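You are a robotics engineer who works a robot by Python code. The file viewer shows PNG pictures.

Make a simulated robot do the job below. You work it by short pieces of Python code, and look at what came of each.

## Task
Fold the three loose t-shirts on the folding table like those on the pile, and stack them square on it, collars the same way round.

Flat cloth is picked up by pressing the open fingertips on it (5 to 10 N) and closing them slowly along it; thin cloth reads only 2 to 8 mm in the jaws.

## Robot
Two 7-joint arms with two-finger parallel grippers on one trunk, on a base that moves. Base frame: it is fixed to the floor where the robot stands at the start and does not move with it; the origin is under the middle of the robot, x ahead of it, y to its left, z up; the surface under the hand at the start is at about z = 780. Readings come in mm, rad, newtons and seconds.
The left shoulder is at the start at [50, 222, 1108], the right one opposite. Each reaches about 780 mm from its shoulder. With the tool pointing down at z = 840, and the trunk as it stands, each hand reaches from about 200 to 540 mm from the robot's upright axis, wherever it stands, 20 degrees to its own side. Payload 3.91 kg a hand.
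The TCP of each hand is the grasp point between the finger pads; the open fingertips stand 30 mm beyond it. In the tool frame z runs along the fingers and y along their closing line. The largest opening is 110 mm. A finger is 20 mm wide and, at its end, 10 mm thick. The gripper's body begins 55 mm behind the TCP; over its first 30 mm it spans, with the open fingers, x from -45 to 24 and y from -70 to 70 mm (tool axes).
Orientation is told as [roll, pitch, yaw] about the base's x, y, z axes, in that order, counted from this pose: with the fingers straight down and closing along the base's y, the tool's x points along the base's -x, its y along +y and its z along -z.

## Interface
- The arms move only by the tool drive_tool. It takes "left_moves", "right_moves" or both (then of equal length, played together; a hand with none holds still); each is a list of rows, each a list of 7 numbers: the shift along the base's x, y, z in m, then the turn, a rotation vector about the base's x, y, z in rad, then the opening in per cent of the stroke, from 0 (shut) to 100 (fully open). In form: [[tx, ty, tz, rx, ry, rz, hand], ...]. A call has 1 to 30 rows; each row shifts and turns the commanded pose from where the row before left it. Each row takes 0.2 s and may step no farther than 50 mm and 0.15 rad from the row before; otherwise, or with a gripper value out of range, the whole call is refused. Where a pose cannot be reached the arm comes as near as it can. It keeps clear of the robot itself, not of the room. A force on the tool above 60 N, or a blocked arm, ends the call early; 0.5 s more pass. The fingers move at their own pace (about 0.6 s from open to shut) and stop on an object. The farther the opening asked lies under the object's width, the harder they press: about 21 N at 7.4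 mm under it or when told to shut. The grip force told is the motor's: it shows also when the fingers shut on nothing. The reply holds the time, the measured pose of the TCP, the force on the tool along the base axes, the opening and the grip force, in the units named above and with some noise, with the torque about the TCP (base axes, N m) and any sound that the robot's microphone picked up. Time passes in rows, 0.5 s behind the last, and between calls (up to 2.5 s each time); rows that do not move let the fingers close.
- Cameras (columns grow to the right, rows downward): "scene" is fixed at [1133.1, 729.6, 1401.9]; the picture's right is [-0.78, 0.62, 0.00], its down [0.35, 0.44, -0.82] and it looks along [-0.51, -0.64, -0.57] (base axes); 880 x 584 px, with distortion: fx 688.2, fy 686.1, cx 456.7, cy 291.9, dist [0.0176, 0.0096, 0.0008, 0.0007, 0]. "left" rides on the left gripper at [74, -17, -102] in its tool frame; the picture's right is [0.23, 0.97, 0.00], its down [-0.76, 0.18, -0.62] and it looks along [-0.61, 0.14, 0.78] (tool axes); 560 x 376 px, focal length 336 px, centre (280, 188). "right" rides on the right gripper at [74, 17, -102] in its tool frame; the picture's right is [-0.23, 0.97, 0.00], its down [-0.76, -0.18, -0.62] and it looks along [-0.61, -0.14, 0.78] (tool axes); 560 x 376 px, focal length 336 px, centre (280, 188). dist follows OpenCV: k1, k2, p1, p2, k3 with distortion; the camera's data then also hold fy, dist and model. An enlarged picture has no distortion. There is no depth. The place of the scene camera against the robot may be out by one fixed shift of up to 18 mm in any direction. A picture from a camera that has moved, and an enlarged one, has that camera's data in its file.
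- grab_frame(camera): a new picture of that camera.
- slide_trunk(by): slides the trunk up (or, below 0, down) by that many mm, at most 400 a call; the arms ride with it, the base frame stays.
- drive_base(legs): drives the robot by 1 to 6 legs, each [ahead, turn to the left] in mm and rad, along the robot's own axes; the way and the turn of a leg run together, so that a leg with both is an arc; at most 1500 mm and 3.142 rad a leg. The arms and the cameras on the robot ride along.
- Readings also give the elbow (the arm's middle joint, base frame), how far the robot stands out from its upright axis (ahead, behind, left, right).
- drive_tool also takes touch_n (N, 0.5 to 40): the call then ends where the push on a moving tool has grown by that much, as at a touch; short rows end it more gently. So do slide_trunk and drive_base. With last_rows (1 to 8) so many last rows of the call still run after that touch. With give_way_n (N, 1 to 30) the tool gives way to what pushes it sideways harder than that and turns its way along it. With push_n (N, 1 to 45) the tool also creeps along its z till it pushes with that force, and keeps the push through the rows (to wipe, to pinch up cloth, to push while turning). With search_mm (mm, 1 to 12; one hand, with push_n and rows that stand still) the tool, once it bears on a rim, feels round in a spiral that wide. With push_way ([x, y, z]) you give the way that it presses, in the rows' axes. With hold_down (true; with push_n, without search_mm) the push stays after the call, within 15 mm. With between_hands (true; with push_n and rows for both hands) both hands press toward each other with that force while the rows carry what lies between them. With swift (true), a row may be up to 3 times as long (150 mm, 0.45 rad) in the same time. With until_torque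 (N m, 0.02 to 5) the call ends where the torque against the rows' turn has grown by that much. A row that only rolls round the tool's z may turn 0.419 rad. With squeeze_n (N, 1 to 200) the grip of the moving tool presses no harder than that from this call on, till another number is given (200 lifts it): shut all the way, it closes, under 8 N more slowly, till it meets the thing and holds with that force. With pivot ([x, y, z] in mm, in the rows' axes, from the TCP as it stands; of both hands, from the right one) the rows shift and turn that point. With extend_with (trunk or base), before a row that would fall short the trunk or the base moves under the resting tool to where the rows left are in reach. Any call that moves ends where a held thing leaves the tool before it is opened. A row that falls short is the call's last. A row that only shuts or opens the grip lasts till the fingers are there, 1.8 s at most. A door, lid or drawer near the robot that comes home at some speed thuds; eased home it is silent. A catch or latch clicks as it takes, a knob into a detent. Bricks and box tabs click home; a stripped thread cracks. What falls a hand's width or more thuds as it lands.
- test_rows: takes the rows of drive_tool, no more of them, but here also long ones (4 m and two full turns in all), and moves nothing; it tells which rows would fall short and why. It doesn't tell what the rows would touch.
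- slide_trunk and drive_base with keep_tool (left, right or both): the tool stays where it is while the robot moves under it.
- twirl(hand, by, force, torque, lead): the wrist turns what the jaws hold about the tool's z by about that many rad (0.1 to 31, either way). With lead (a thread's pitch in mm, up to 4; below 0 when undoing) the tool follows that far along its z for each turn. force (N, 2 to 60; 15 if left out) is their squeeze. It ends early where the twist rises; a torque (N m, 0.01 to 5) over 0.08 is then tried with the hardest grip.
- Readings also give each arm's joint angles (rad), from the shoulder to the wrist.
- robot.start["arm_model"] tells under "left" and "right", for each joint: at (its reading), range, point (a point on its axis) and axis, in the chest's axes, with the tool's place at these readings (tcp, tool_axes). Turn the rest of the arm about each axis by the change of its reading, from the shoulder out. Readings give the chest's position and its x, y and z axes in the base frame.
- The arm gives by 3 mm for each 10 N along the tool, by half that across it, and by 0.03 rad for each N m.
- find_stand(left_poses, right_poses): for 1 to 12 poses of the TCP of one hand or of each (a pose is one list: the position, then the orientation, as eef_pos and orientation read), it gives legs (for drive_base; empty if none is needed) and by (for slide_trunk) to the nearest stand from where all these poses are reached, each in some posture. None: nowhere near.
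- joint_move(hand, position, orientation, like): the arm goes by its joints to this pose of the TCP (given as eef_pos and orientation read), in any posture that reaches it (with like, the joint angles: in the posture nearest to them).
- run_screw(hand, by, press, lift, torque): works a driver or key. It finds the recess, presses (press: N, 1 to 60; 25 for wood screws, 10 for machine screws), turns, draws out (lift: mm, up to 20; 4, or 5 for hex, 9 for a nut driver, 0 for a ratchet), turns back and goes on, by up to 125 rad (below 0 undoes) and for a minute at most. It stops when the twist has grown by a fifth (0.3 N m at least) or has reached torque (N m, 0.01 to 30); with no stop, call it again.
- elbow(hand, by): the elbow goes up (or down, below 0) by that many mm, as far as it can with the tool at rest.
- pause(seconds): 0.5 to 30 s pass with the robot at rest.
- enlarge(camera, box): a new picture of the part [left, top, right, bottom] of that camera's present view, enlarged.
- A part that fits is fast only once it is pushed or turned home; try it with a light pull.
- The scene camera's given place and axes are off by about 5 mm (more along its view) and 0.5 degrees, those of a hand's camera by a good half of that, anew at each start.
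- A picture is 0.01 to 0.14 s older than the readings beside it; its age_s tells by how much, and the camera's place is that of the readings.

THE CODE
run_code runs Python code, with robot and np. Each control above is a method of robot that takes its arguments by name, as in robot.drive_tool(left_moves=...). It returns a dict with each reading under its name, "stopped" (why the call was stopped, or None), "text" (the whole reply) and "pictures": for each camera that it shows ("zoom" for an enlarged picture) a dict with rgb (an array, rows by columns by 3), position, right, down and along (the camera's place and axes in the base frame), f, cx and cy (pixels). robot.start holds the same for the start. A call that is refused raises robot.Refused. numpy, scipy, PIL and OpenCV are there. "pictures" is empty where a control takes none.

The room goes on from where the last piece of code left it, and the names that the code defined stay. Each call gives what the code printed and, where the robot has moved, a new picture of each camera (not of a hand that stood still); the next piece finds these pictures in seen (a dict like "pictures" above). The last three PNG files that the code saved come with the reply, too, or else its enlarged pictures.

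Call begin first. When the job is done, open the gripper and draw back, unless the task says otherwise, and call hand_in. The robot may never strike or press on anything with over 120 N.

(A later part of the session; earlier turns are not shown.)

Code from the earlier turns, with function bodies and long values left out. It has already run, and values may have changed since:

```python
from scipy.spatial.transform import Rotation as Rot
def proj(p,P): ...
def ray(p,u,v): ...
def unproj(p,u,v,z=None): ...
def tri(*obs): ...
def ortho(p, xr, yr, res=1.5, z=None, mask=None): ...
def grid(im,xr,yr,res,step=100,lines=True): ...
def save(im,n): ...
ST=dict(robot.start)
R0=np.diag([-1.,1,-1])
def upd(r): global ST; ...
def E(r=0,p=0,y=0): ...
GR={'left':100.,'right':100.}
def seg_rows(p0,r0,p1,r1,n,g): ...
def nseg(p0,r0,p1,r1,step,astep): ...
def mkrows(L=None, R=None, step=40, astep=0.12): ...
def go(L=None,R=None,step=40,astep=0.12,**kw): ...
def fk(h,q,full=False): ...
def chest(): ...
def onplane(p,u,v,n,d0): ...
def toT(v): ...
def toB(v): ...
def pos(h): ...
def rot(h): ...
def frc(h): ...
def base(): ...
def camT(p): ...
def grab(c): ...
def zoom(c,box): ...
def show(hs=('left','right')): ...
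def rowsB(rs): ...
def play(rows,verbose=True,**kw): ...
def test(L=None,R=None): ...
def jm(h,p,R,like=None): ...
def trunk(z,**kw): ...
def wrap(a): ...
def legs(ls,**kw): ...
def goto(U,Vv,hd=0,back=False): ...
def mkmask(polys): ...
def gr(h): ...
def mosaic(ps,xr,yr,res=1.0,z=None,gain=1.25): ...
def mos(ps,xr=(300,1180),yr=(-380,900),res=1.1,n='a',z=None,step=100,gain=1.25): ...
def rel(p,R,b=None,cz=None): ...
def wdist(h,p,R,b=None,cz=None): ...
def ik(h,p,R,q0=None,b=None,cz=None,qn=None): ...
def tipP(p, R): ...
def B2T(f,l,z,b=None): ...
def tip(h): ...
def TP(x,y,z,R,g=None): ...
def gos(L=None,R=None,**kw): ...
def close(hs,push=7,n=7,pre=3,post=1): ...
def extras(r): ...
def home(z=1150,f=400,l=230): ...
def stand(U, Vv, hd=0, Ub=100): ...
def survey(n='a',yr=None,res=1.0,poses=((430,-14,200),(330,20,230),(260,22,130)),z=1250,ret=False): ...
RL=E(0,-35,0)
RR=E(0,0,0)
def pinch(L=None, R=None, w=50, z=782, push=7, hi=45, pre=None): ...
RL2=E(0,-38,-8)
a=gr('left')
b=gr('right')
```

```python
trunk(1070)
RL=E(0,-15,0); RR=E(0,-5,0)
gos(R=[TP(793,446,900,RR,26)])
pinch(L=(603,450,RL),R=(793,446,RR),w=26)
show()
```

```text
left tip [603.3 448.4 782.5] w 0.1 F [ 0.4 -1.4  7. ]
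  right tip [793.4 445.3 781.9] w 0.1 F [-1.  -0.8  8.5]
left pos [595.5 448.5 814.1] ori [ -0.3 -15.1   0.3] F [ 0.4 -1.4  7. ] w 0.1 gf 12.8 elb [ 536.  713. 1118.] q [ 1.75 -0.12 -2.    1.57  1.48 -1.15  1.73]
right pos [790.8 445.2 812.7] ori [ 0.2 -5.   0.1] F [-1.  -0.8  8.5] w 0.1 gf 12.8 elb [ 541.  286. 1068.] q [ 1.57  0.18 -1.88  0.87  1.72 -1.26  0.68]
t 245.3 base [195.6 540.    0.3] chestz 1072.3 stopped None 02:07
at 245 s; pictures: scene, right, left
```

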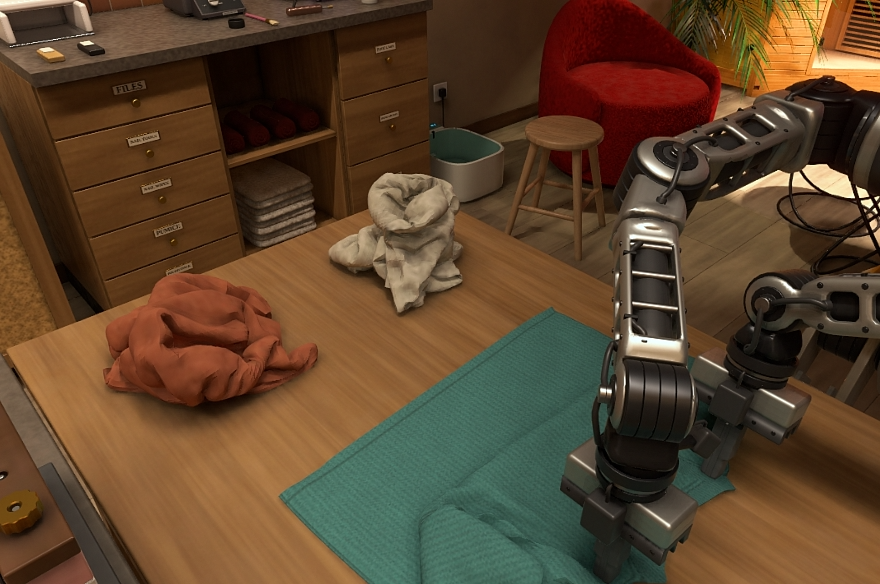

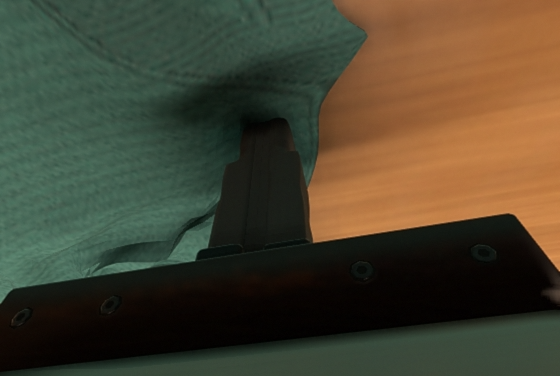

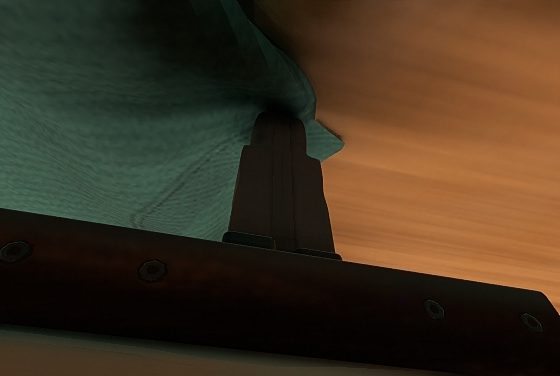

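```python
def slide(dL=None,dR=None,push=5,step=15):
    W={'left':dL,'right':dR}; hs=[h for h in W if W[h] is not None]
    n=int(np.ceil(max(np.linalg.norm(W[h][:2]) for h in hs)/step))
    rows={h:[[0,0,0,0,0,0,GR[h]]]+[[W[h][0]/n/1000,W[h][1]/n/1000,0,0,0,np.radians(W[h][2])/n if len(W[h])>2 else 0,GR[h]]]*n for h in hs}
    r=play(rows,push_n=push,push_way=[0,0,-1])
    for h in hs: print(' ',h,'tip',tip(h).round(1),'F',frc(h).round(1))
slide([-25,130],[-25,130])
```

```text
left tip [579.1 579.6 781.5] F [ 0.2 -0.6  3.9]
  right tip [767.4 575.2 782.1] F [ 0.3 -1.   6.2]
at 248 s; pictures: scene, right, left
```

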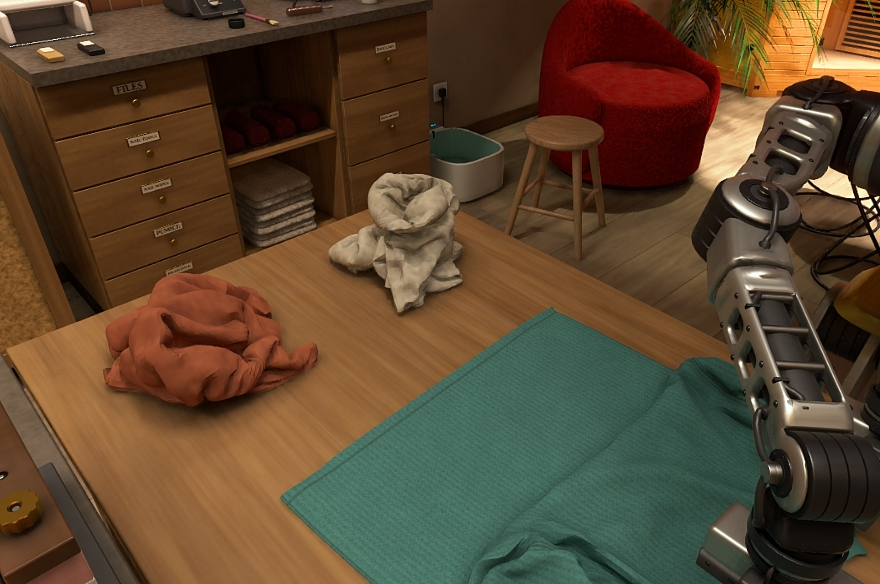

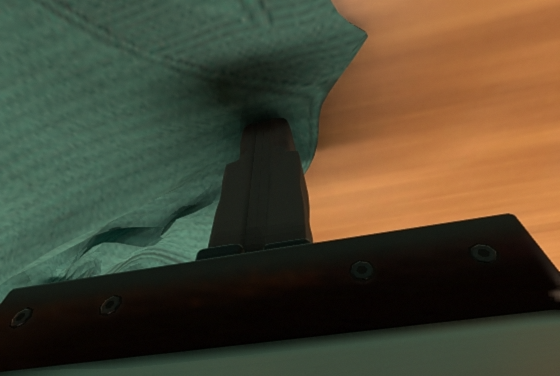

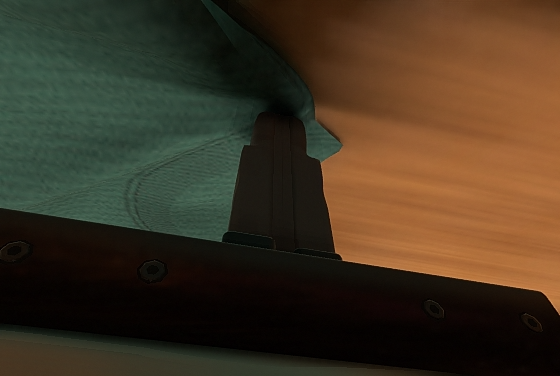

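```python
def tipP(p,R):
    T=R.as_matrix()@R0; return np.asarray(p,float)-30*T[:,2]+np.array([0,0,10*abs(T[2,0])+8*abs(T[2,1])])
def tip(h):
    T=rot(h).as_matrix()@R0; return pos(h)+30*T[:,2]-np.array([0,0,10*abs(T[2,0])+8*abs(T[2,1])])
def tilt(az,t,yaw=0):
    # lean the fingers by t degrees toward azimuth az (0 = away, 90 = left), with the given yaw
    a=np.radians(az); return Rot.from_rotvec(np.radians(t)*np.array([np.sin(a),-np.cos(a),0]))*E(0,0,yaw)
def sl(L=None,R=None,push=5,step=15):
    W={}
    for k,h,a in (('L','left',L),('R','right',R)):
        if a is not None: W[k]=[TP(q[0],q[1],tip(h)[2],q[2] if len(q)>2 else rot(h),GR[h]) for q in a]
    gos(**W,step=step,astep=0.05,push_n=push,push_way=[0,0,-1])
    for k,h in (('L','left'),('R','right')):
        if k in W: print(' ',h,'tip',tip(h).round(1),'F',frc(h).round(1))
def up(hs=('left','right'),dz=60,g=None):
    gos(**{h[0].upper():[(pos(h)+[0,0,dz],None,g)] for h in hs},step=30)
sl(L=[(545,785)],R=[(738,782,tilt(42,33))])
up(); home(1050); trunk(1240); ps=survey(yr=(-40,1000))
```

```text
left tip [545.  783.9 780.8] F [ 0.1 -1.4  4.8]
  right tip [738.6 780.9 782. ] F [-0.3 -1.3  4.1]
at 261 s; pictures: scene, right, left, a.png
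```

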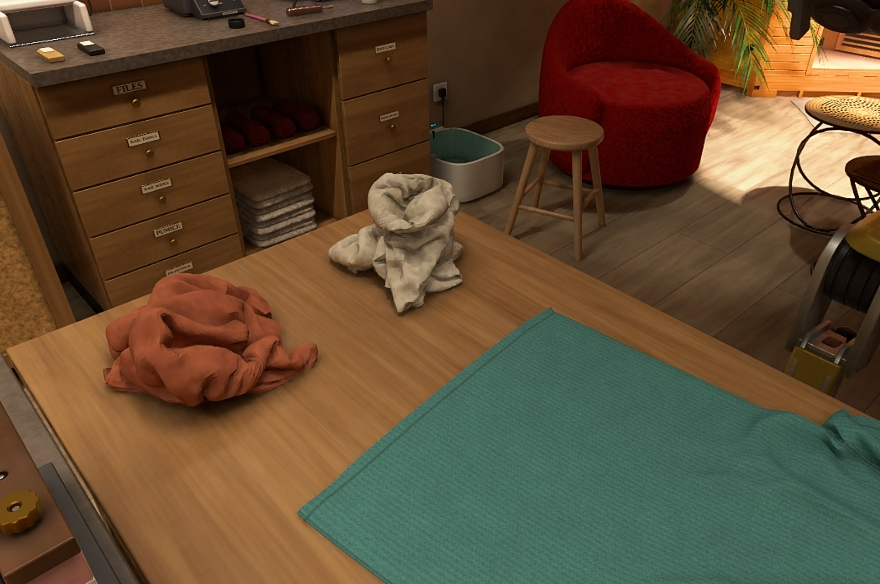

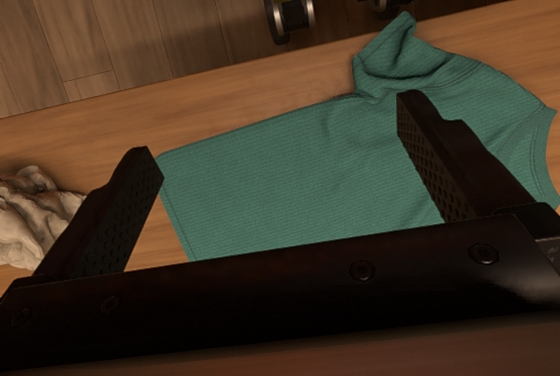

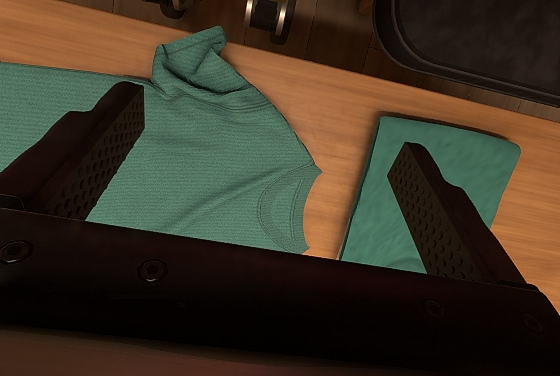

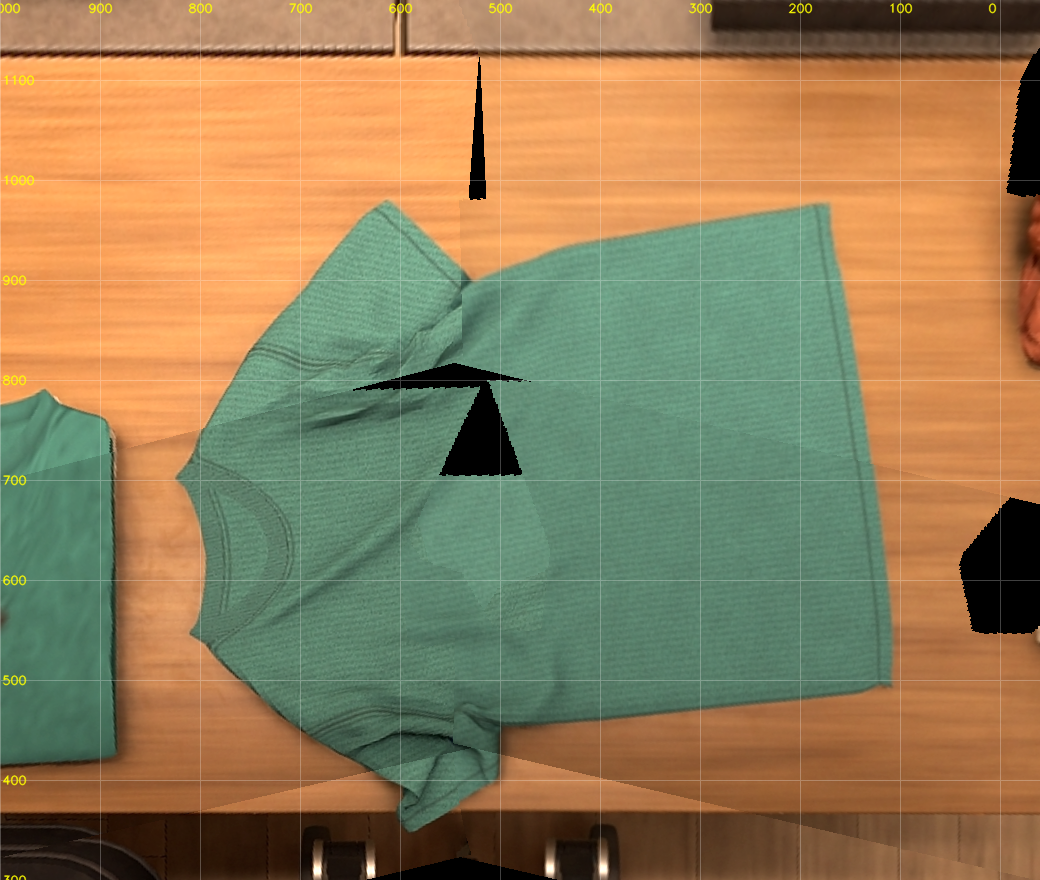

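```python
z=zoom('left',[130,10,290,125]); save(z['rgb'],'a')
z=zoom('right',[335,0,495,115]); save(z['rgb'],'b')
```

```text
at 261 s; pictures: a.png, b.png
```

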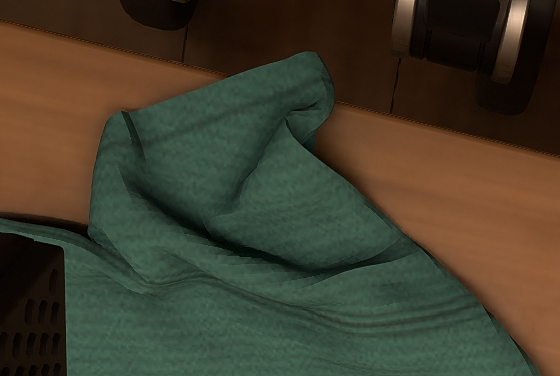

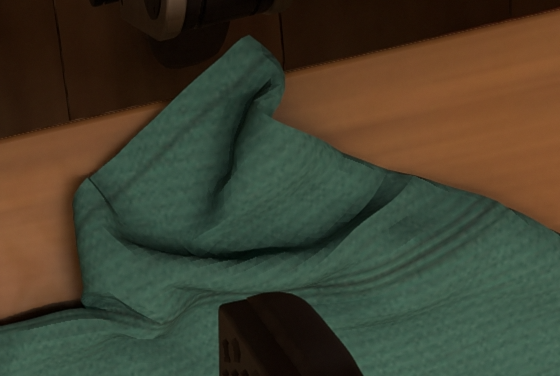

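```python
def press(L=None,R=None,z=782,hi=50,g=0):
    W={};W2={}
    for k,a in (('L',L),('R',R)):
        if a is not None:
            zz=a[3] if len(a)>3 else z
            W[k]=[TP(a[0],a[1],zz+hi,a[2],g)]; W2[k]=[TP(a[0],a[1],zz+2,a[2],g)]
    gos(**W); gos(**W2,step=20)
home(); trunk(1090)
press(L=(812,730,E(0,-20,0)),R=(402,548,E(0,25,0),784))
sl(L=[(812,730),(920,765,E(0,-35,0))],R=[(402,548),(400,556)])
up(); home(1050); trunk(1240); ps=survey(yr=(-40,1000))
```

```text
left tip [920.9 763.5 781.4] F [-2.5 -0.6  4. ]
  right tip [399.8 555.1 782.3] F [ 0.7 -0.2  3.3]
at 281 s; pictures: scene, a.png
```

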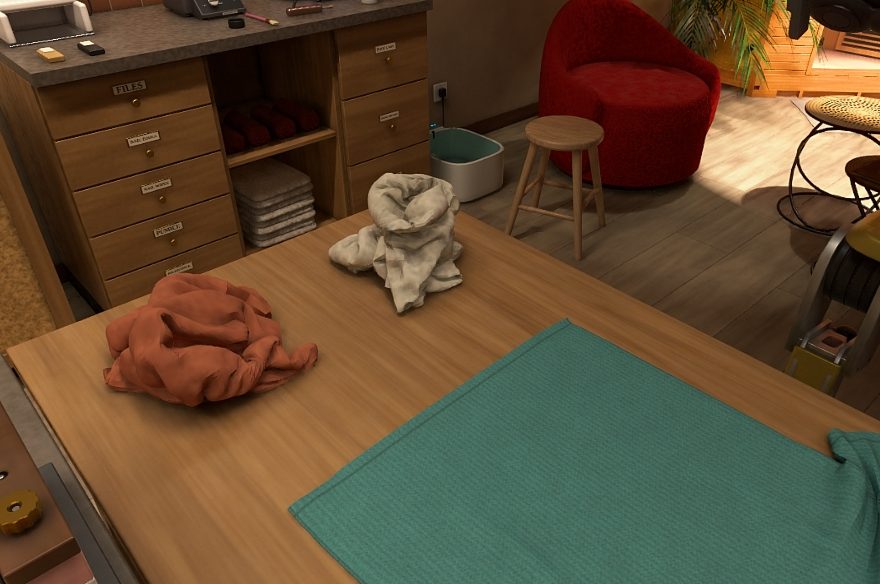

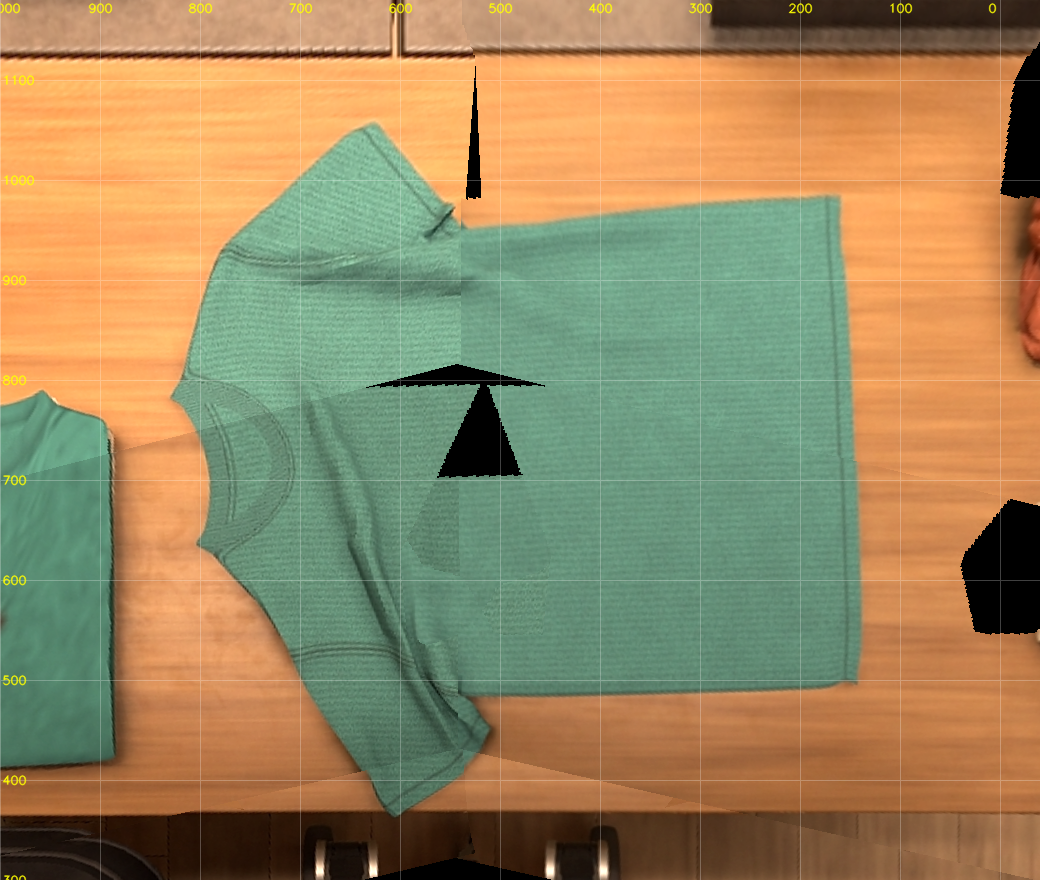

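```python
home(); trunk(1090)
press(L=(515,682,E(0,0,0)),R=(520,170,E(0,0,0)))
sl(L=[(515,682),(508,755)],R=[(520,170),(517,165)],push=4)
up(); home(1050); trunk(1240); ps=survey(yr=(-40,1000))
```

```text
left tip [508.6 754.  783.1] F [ 0.6 -2.5  4.4]
  right tip [518.7 166.2 781.4] F [1.2 2.6 5.2]
at 299 s; pictures: scene, a.png
```

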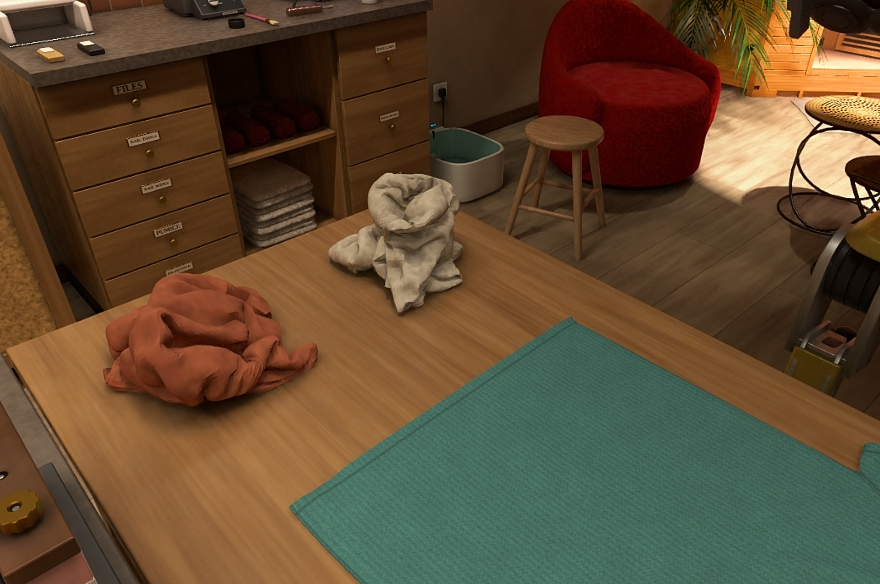

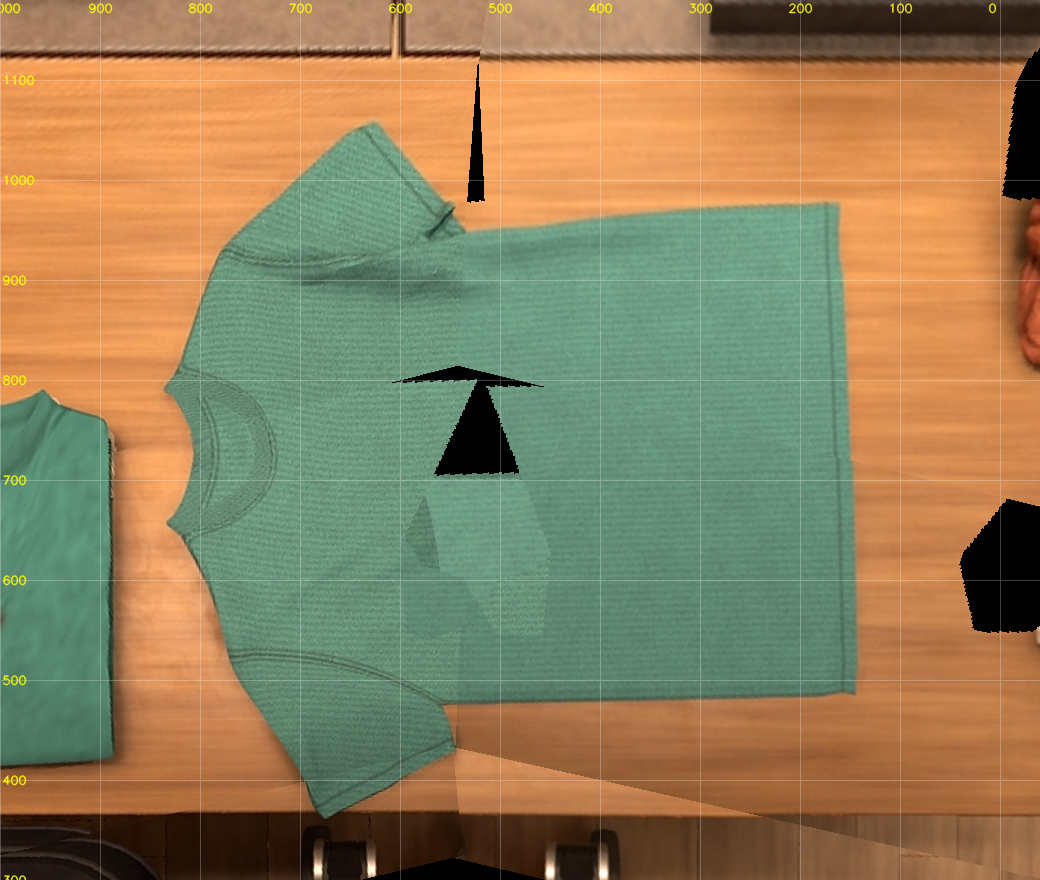

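```python
def close2(sh,push=7,n=5,pre=2,post=1):
    # sh: {hand: (dU,dV)} unit direction toward the finger that is to stand still (or (0,0))
    rows={}
    for h,d in sh.items():
        w=GR[h]*1.1-5; s=np.array([d[0],d[1],0.])*w/2/n/1000
        rows[h]=[[0,0,0,0,0,0,GR[h]]]*pre+[[*s,0,0,0,float(g)] for g in np.linspace(GR[h],0,n+1)[1:]]+[[0,0,0,0,0,0,0]]*post
    r=play(rows,push_n=push,push_way=[0,0,-1])
    for h in sh: print(' ',h,'tip',tip(h).round(1),'w',ST[h+'_gripper_width'],'gf',ST[h+'_gripper_force'],'F',frc(h).round(1))
    return r
home(); stand(175,415); trunk(1165)
RL=E(0,0,-90); RR=E(0,0,90)
gos(L=[TP(470,668,930,E(0,0,-45),46),TP(392,668,830,RL,46)],R=[TP(520,170,930,E(0,0,45),46),TP(507,170,830,RR,46)]); show()
a=gr('left'); b=gr('right')
print(test(L=[TP(580,668,930,RL),TP(800,668,790,RL)],R=[TP(580,170,850,RR),TP(700,170,790,RR)]))
```

```text
base [175.  421.3   0.2]
NOT MOVED left hand would fall short: row 2 (row 2: joint 4 at its end (1 is at the shoulder); short by 72.0 mm and 0.436 rad; the last pose is in reach with the trunk moved by 50.0 mm; with extend_with the robot looks for a place from which the rows are in reach)
Traceback (most recent call last):
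  File "code40", line 12, in <module>
    gos(L=[TP(470,668,930,E(0,0,-45),46),TP(392,668,830,RL,46)],R=[TP(520,170,930,E(0,0,45),46),TP(507,170,830,RR,46)]); show()
    ~~~^^^^^^^^^^^^^^^^^^^^^^^^^^^^^^^^^^^^^^^^^^^^^^^^^^^^^^^^^^^^^^^^^^^^^^^^^^^^^^^^^^^^^^^^^^^^^^^^^^^^^^^^^^^^^^^^
  File "code26", line 8, in gos
    print('NOT MOVED',r['text']); raise RuntimeError('reach')
                                  ^^^^^^^^^^^^^^^^^^^^^^^^^^^
RuntimeError: reach
at 315 s; pictures: scene, right, left
```

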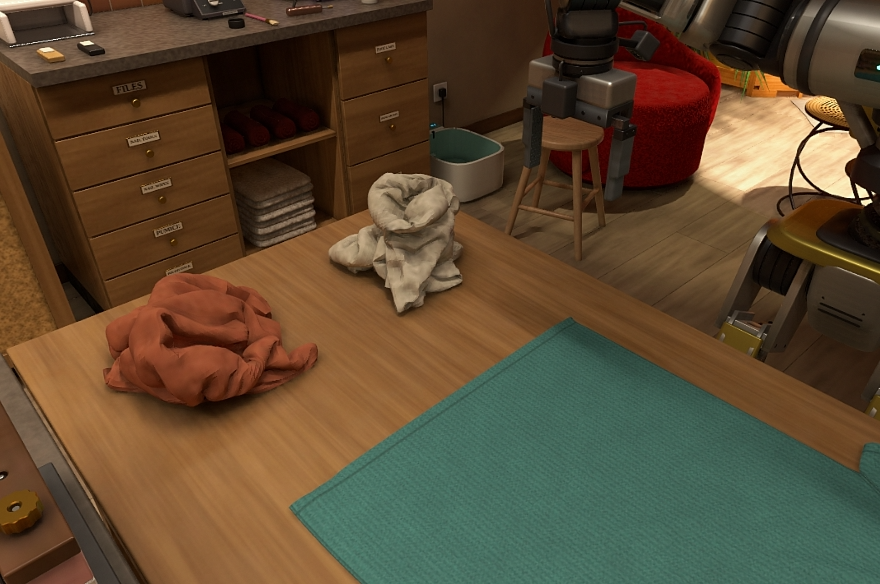

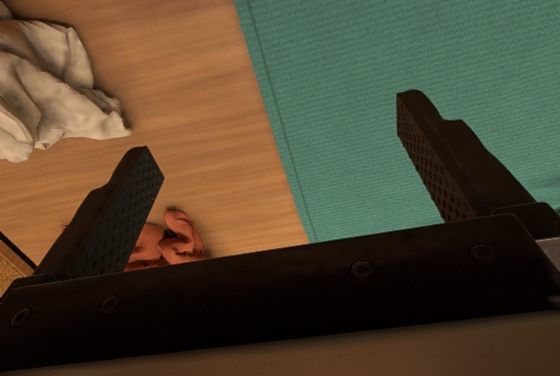

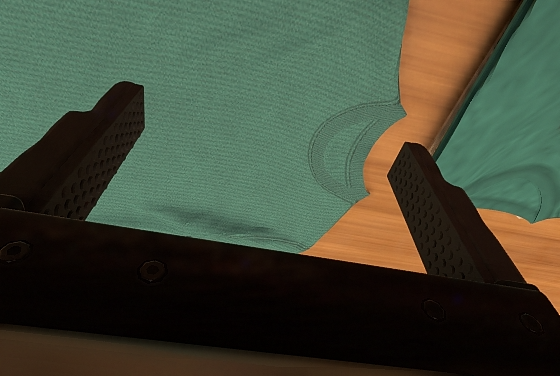

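```python
trunk(1225)
gos(L=[TP(470,668,930,E(0,0,-45),46),TP(392,668,820,RL,46)],R=[TP(520,170,930,E(0,0,45),46),TP(507,170,820,RR,46)]); show()
a=gr('left'); b=gr('right')
gos(L=[TP(392,668,787,RL,46)],R=[TP(507,170,787,RR,46)],step=20)
close2({'left':(1,0),'right':(1,0)})
save(np.vstack([a['rgb'],b['rgb']]),'a')
```

```text
left pos [390.3 668.5 851.1] ori [ -0.3   0.1 -90.4] F [0.9 1.  0.1] w 50.9 gf 0.0 elb [ 338.  919. 1177.] q [ 1.25  1.22 -2.15  2.41  0.79 -1.13 -0.17]
right pos [503.7 170.1 849.4] ori [ 0.2 -0.2 90.2] F [ 0.1 -0.1  0.2] w 50.6 gf 0.1 elb [ 397.  -46. 1194.] q [ 1.46  1.01 -2.15  2.06  1.17 -1.02 -0.4 ]
t 319.2 base [175.4 421.2   0.2] chestz 1225.8 stopped None 02:14
  left tip [414.9 668.2 781.9] w 4.2 gf 20.6 F [-1.3 -0.1  6.5]
  right tip [529.3 170.1 781.9] w 4.0 gf 20.7 F [-1.2 -0.8  8. ]
at 323 s; pictures: scene, right, left, a.png
```

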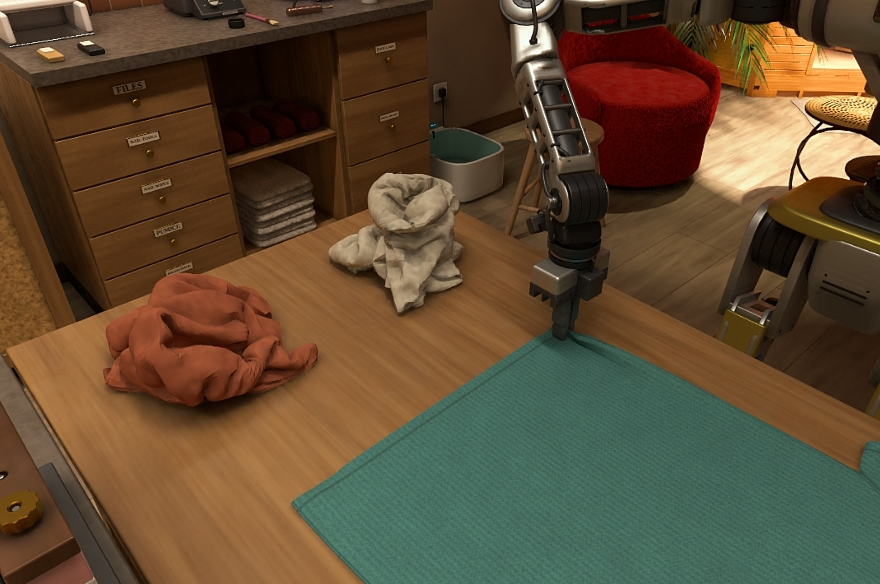

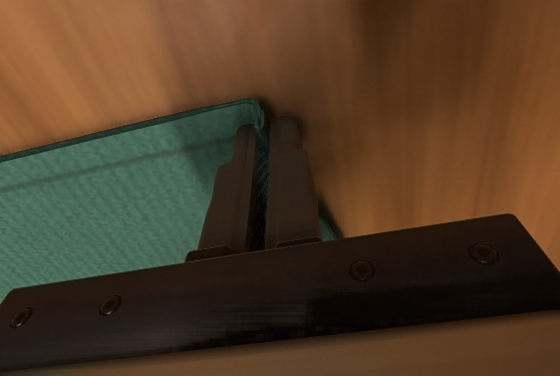

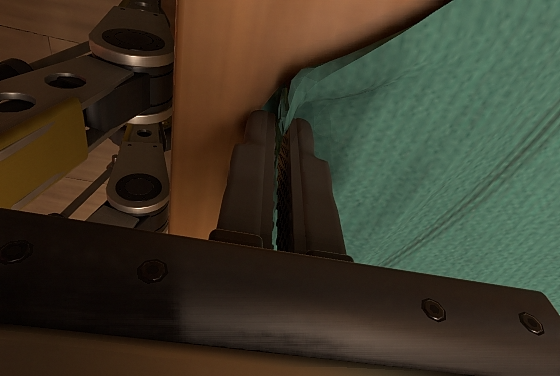

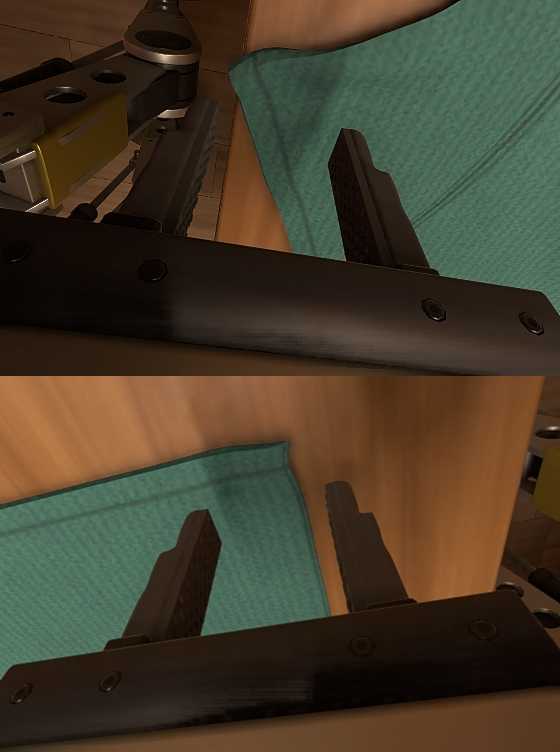

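```python
def arc(p0,p1,hgt,ts,z1=792,z0=784):
    p0=np.array(p0,float);p1=np.array(p1,float); out=[]
    for t in ts:
        s=(1-np.cos(np.pi*t))/2; s=0.5*s+0.5*t
        out.append([*(p0+(p1-p0)*s),z0+(z1-z0)*t+hgt*np.sin(np.pi*t)])
    return out
ts=np.linspace(0,1,13)[1:]
AL=arc((415,668),(747,674),135,ts); AR=arc((529,170),(652,170),52,ts)
gos(L=[TP(*p,RL,0) for p in AL[:6]],R=[TP(*p,RR,0) for p in AR[:6]],step=25)
a=grab('scene')
trunk(1110,keep_tool='both')
gos(L=[TP(*p,RL,0) for p in AL[6:]],R=[TP(*p,RR,0) for p in AR[6:]],step=25); show()
save(a['rgb'],'a')
```

```text
left pos [745.8 673.3 822. ] ori [  0.   -0.1 -89.8] F [-0.1  0.4  2.3] w 4.3 gf 20.8 elb [ 491.  782. 1082.] q [ 1.44  0.55 -1.74  1.01  1.6  -1.32 -1.1 ]
right pos [651.5 168.9 822.8] ori [ 0.  -0.2 90.4] F [-0.9 -0.7  1.4] w 3.9 gf 21.2 elb [ 447.   -7. 1115.] q [ 1.58  0.81 -1.94  1.58  1.58 -1.21 -0.81]
t 331.3 base [175.4 421.2   0.2] chestz 1118.5 stopped None 02:16
at 331 s; pictures: scene, right, left, a.png
```

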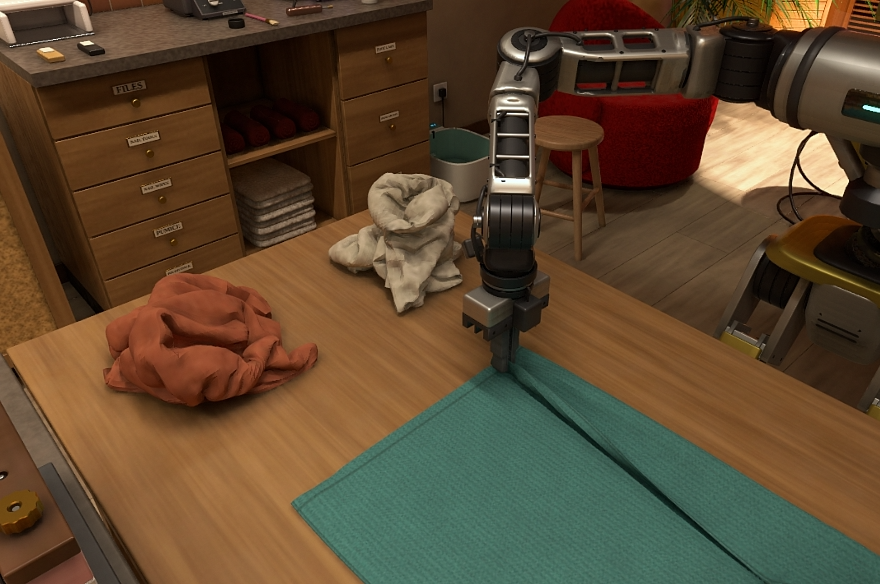

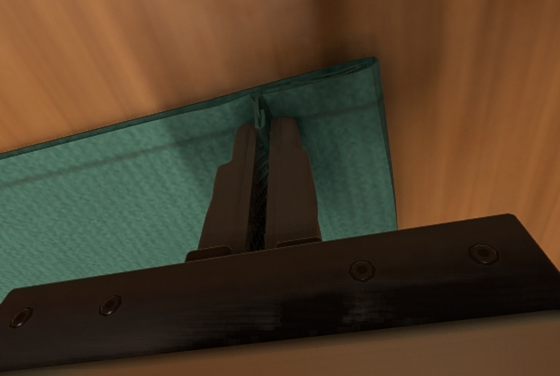

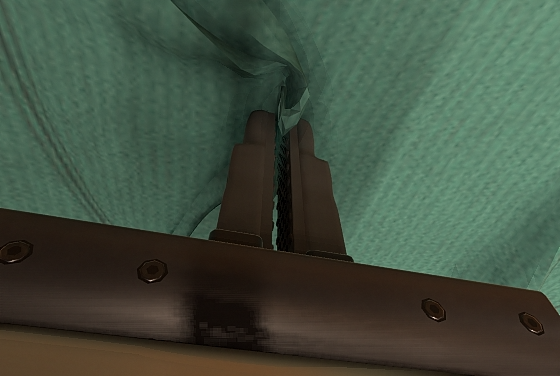

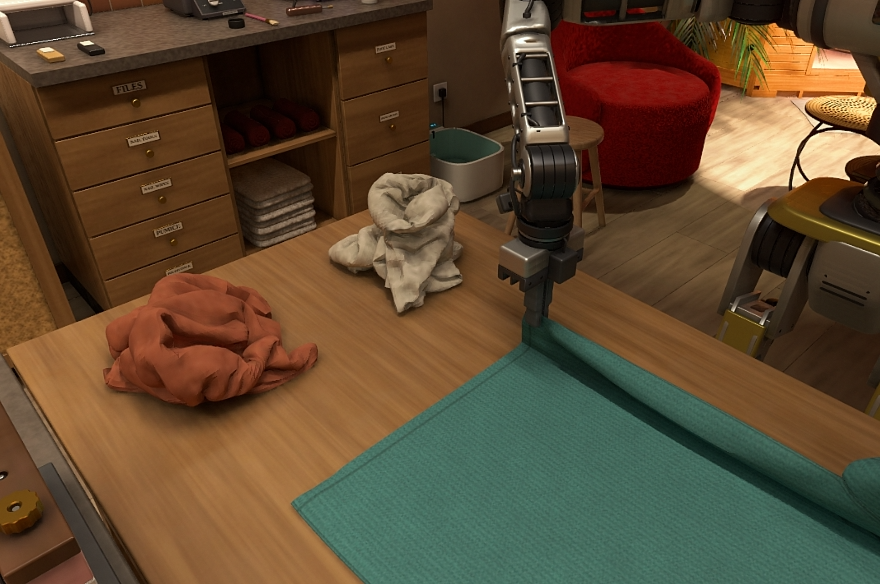

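```python
gos(L=[TP(757,674,797,RL,22)],R=[TP(662,170,796,RR,22)],step=10)
go(L=[(None,None,22)],R=[(None,None,22)])
gos(L=[TP(795,674,800,RL,22),TP(790,674,860,RL,22)],R=[TP(705,170,798,RR,22),TP(705,170,860,RR,22)],step=15)
gos(L=[TP(650,660,980,E(0,0,-30),100)],R=[TP(620,180,980,E(0,0,30),100)])
home(1050); trunk(1240); ps=survey(yr=(-40,1000))
```

```text
at 344 s; pictures: scene, right, left, a.png
```

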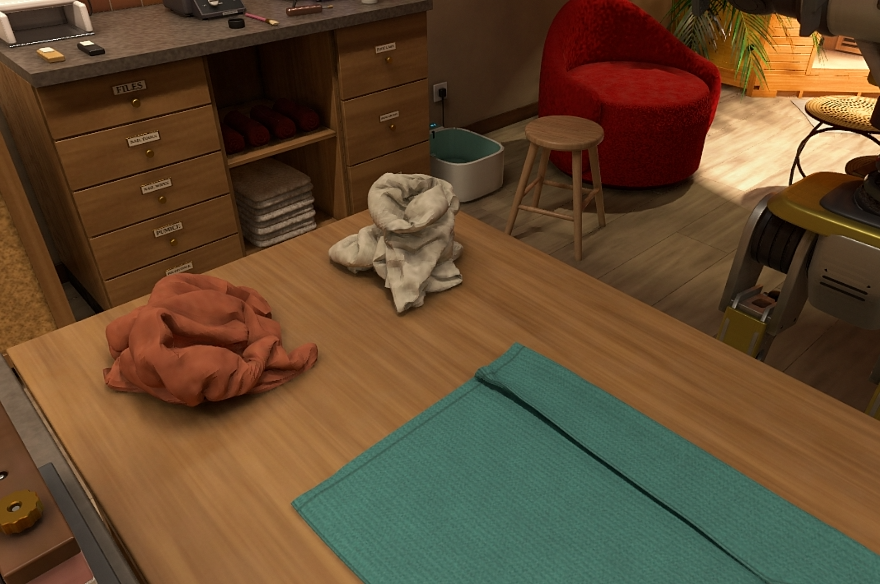

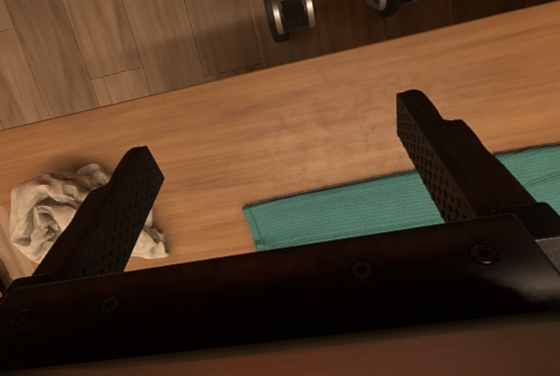

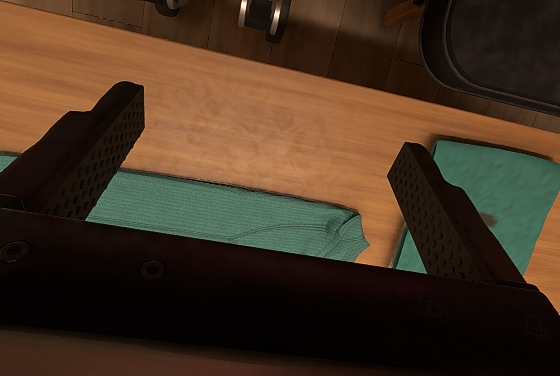

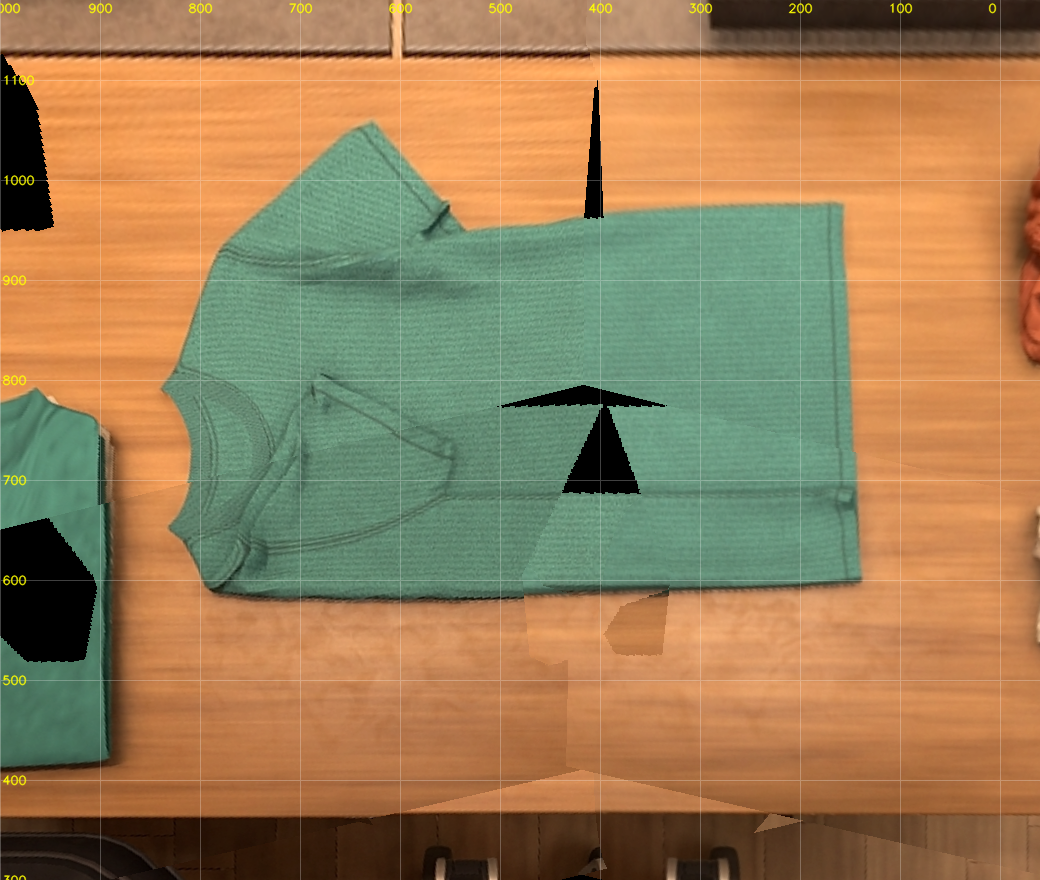

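```python
home(); trunk(1200)
press(L=(690,765,E(0,0,0),784),R=(675,200,E(0,0,0),785))
sl(L=[(690,765),(452,725)],R=[(675,200),(422,160)],push=4,step=20)
up(); home(1100); trunk(1240); ps=survey(yr=(-40,1000),poses=((430,0,200),(330,20,230),(260,22,130)))
```

```text
left tip [454.2 726.1 781.7] F [1.3 1.1 3.5]
  right tip [421.5 161.8 783.1] F [0.8 0.6 4.7]
at 361 s; pictures: scene, a.png
```

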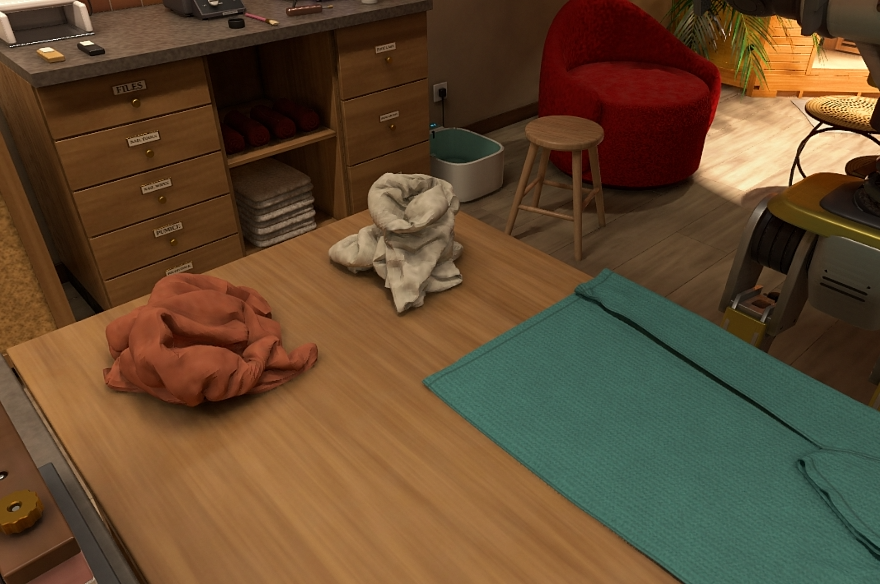

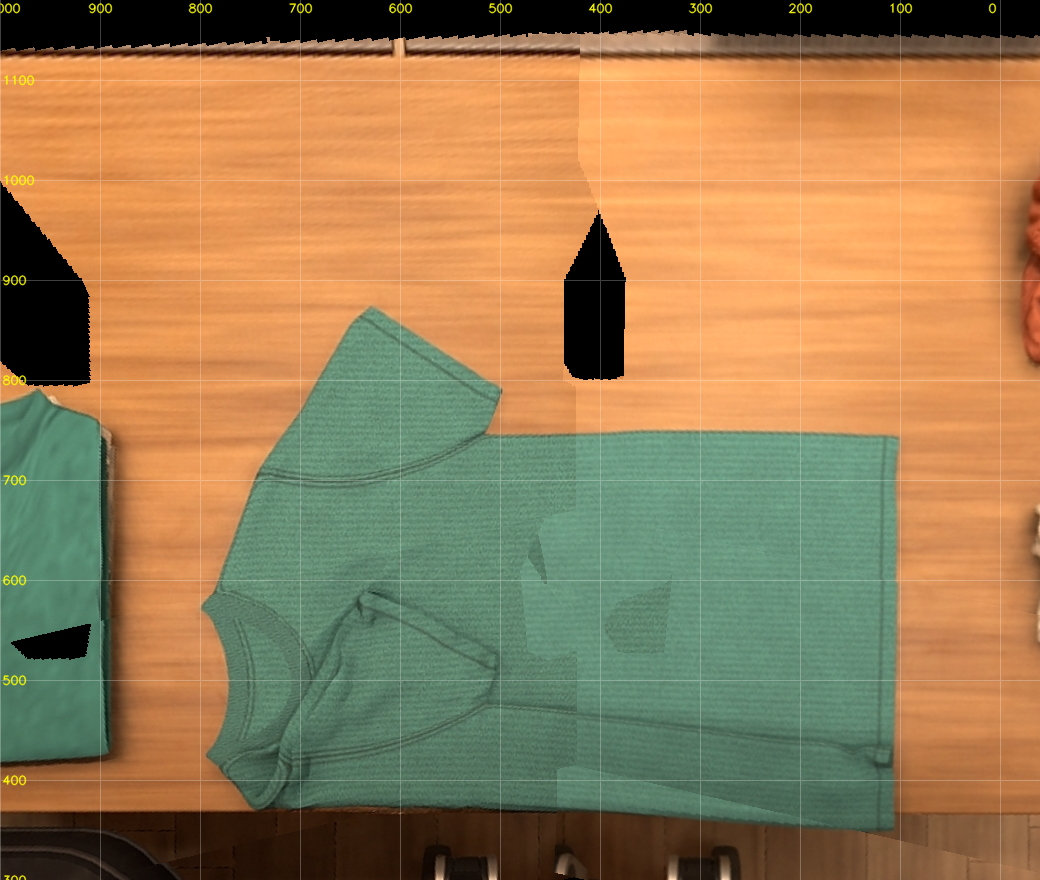

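```python
home(); legs([[204-base()[0],0]]); trunk(1035)
RL=E(0,0,-90); RR=E(0,0,90)
gos(L=[TP(700,640,900,E(0,0,-45),48),TP(832,622,820,RL,48)],R=[TP(650,150,900,E(0,0,45),46),TP(723,128,820,RR,46)]); show()
a=gr('left'); b=gr('right')
gos(L=[TP(832,622,787,RL,48)],R=[TP(723,128,787,RR,46)],step=20)
close2({'left':(-1,0),'right':(-1,0)})
save(np.vstack([a['rgb'],b['rgb']]),'a')
```

```text
left pos [833.4 622.2 848.7] ori [ -0.1   0.2 -89.9] F [-0.7  0.1 -0.5] w 52.9 gf 0.1 elb [ 551.  679. 1044.] q [ 1.62  0.2  -1.76  0.47  1.75 -1.54 -1.3 ]
right pos [721.5 128.2 850.1] ori [-0.1  0.1 90.1] F [0.  0.3 0.9] w 50.8 gf 0.0 elb [ 465.   -8. 1073.] q [ 1.78  0.82 -1.89  1.41  1.74 -1.44 -1.01]
t 370.4 base [204.9 417.   -0.3] chestz 1036.4 stopped None 02:19
  left tip [808.8 622.3 783.7] w 4.8 gf 6.2 F [1.9 0.3 6.4]
  right tip [701.2 129.3 782.8] w 3.7 gf 20.6 F [1.3 0.3 7.1]
at 374 s; pictures: scene, right, left, a.png
```

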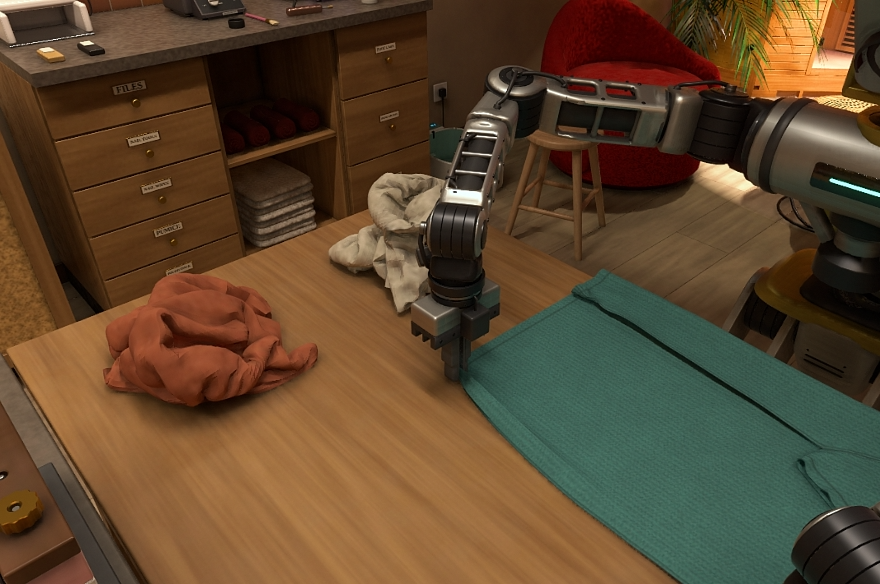

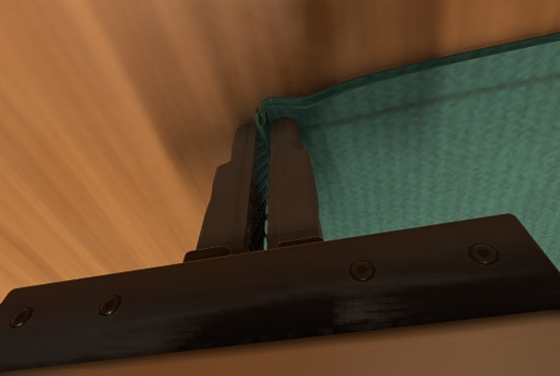

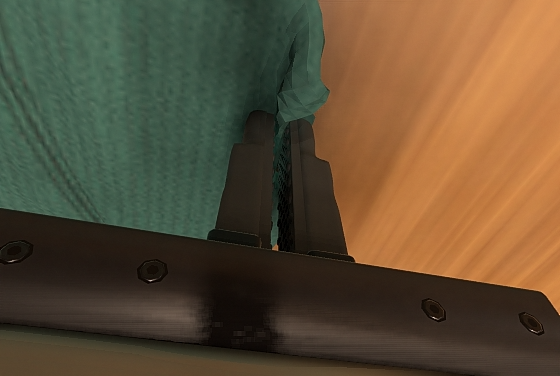

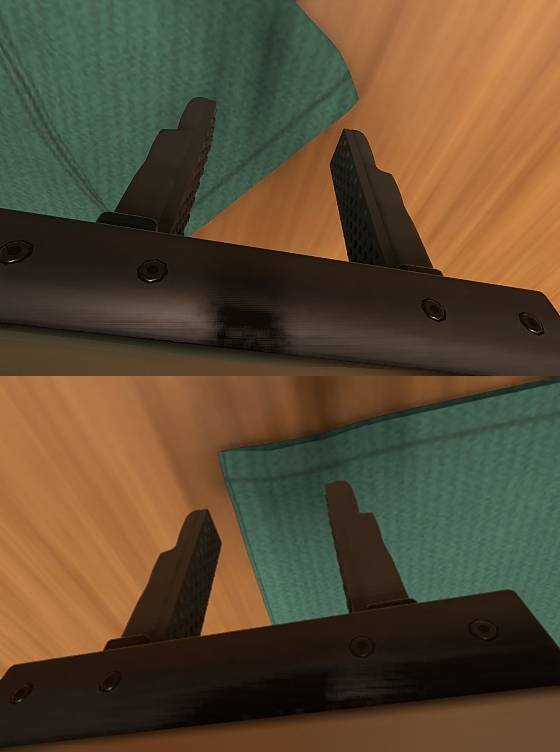

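```python
AL=arc((808,622),(479,626),135,ts,z1=795); AR=arc((700,129),(564,129),55,ts)
gos(L=[TP(*p,RL,0) for p in AL[:5]],R=[TP(*p,RR,0) for p in AR[:5]],step=25); show()
trunk(1190,keep_tool='both')
gos(L=[TP(*p,RL,0) for p in AL[5:]],R=[TP(*p,RR,0) for p in AR[5:]],step=25); show()
a=grab('scene')
gos(L=[TP(469,626,800,RL,22)],R=[TP(554,129,796,RR,22)],step=10)
go(L=[(None,None,22)],R=[(None,None,22)])
gos(L=[TP(428,626,802,RL,22)],R=[TP(505,129,797,RR,22)],step=15)
gos(L=[TP(470,626,870,RL,22),TP(560,640,980,E(0,0,-30),100)],R=[TP(505,129,870,RR,22),TP(560,180,980,E(0,0,30),100)])
home(1100); trunk(1240); ps=survey(yr=(-40,1000),poses=((400,10,180),(330,20,230),(260,22,130))); save(a['rgb'],'b')
```

```text
left pos [677.  623.  943.1] ori [ -0.5   0.1 -90.1] F [ 0.6  0.5 -0.9] w 4.7 gf 6.0 elb [ 478.  829. 1104.] q [ 1.88  0.74 -1.69  1.61  1.81 -1.66 -0.71]
right pos [646.3 129.4 866. ] ori [ 0.4  0.2 90.2] F [-0.1  0.8 -0.4] w 3.9 gf 19.7 elb [ 419.  -45. 1079.] q [ 1.87  1.02 -1.88  1.78  1.71 -1.49 -0.85]
t 376.1 base [204.9 417.   -0.3] chestz 1035.1 stopped None 02:20
left pos [478.6 623.8 825.6] ori [  0.2   0.1 -89.7] F [ 0.9 -0.5  0.4] w 5.2 gf 6.2 elb [ 430.  882. 1139.] q [ 1.32  0.99 -2.04  2.27  0.98 -1.17 -0.12]
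right pos [564.5 128.5 822.6] ori [-0.1  0.  89.8] F [ 0.2 -0.9  1.1] w 3.9 gf 21.5 elb [ 408.  -54. 1168.] q [ 1.48  1.08 -2.1   1.94  1.28 -1.02 -0.62]
t 382.4 base [204.9 417.   -0.3] chestz 1192.5 stopped None 02:20
at 394 s; pictures: scene, right, left, a.png, b.png
```

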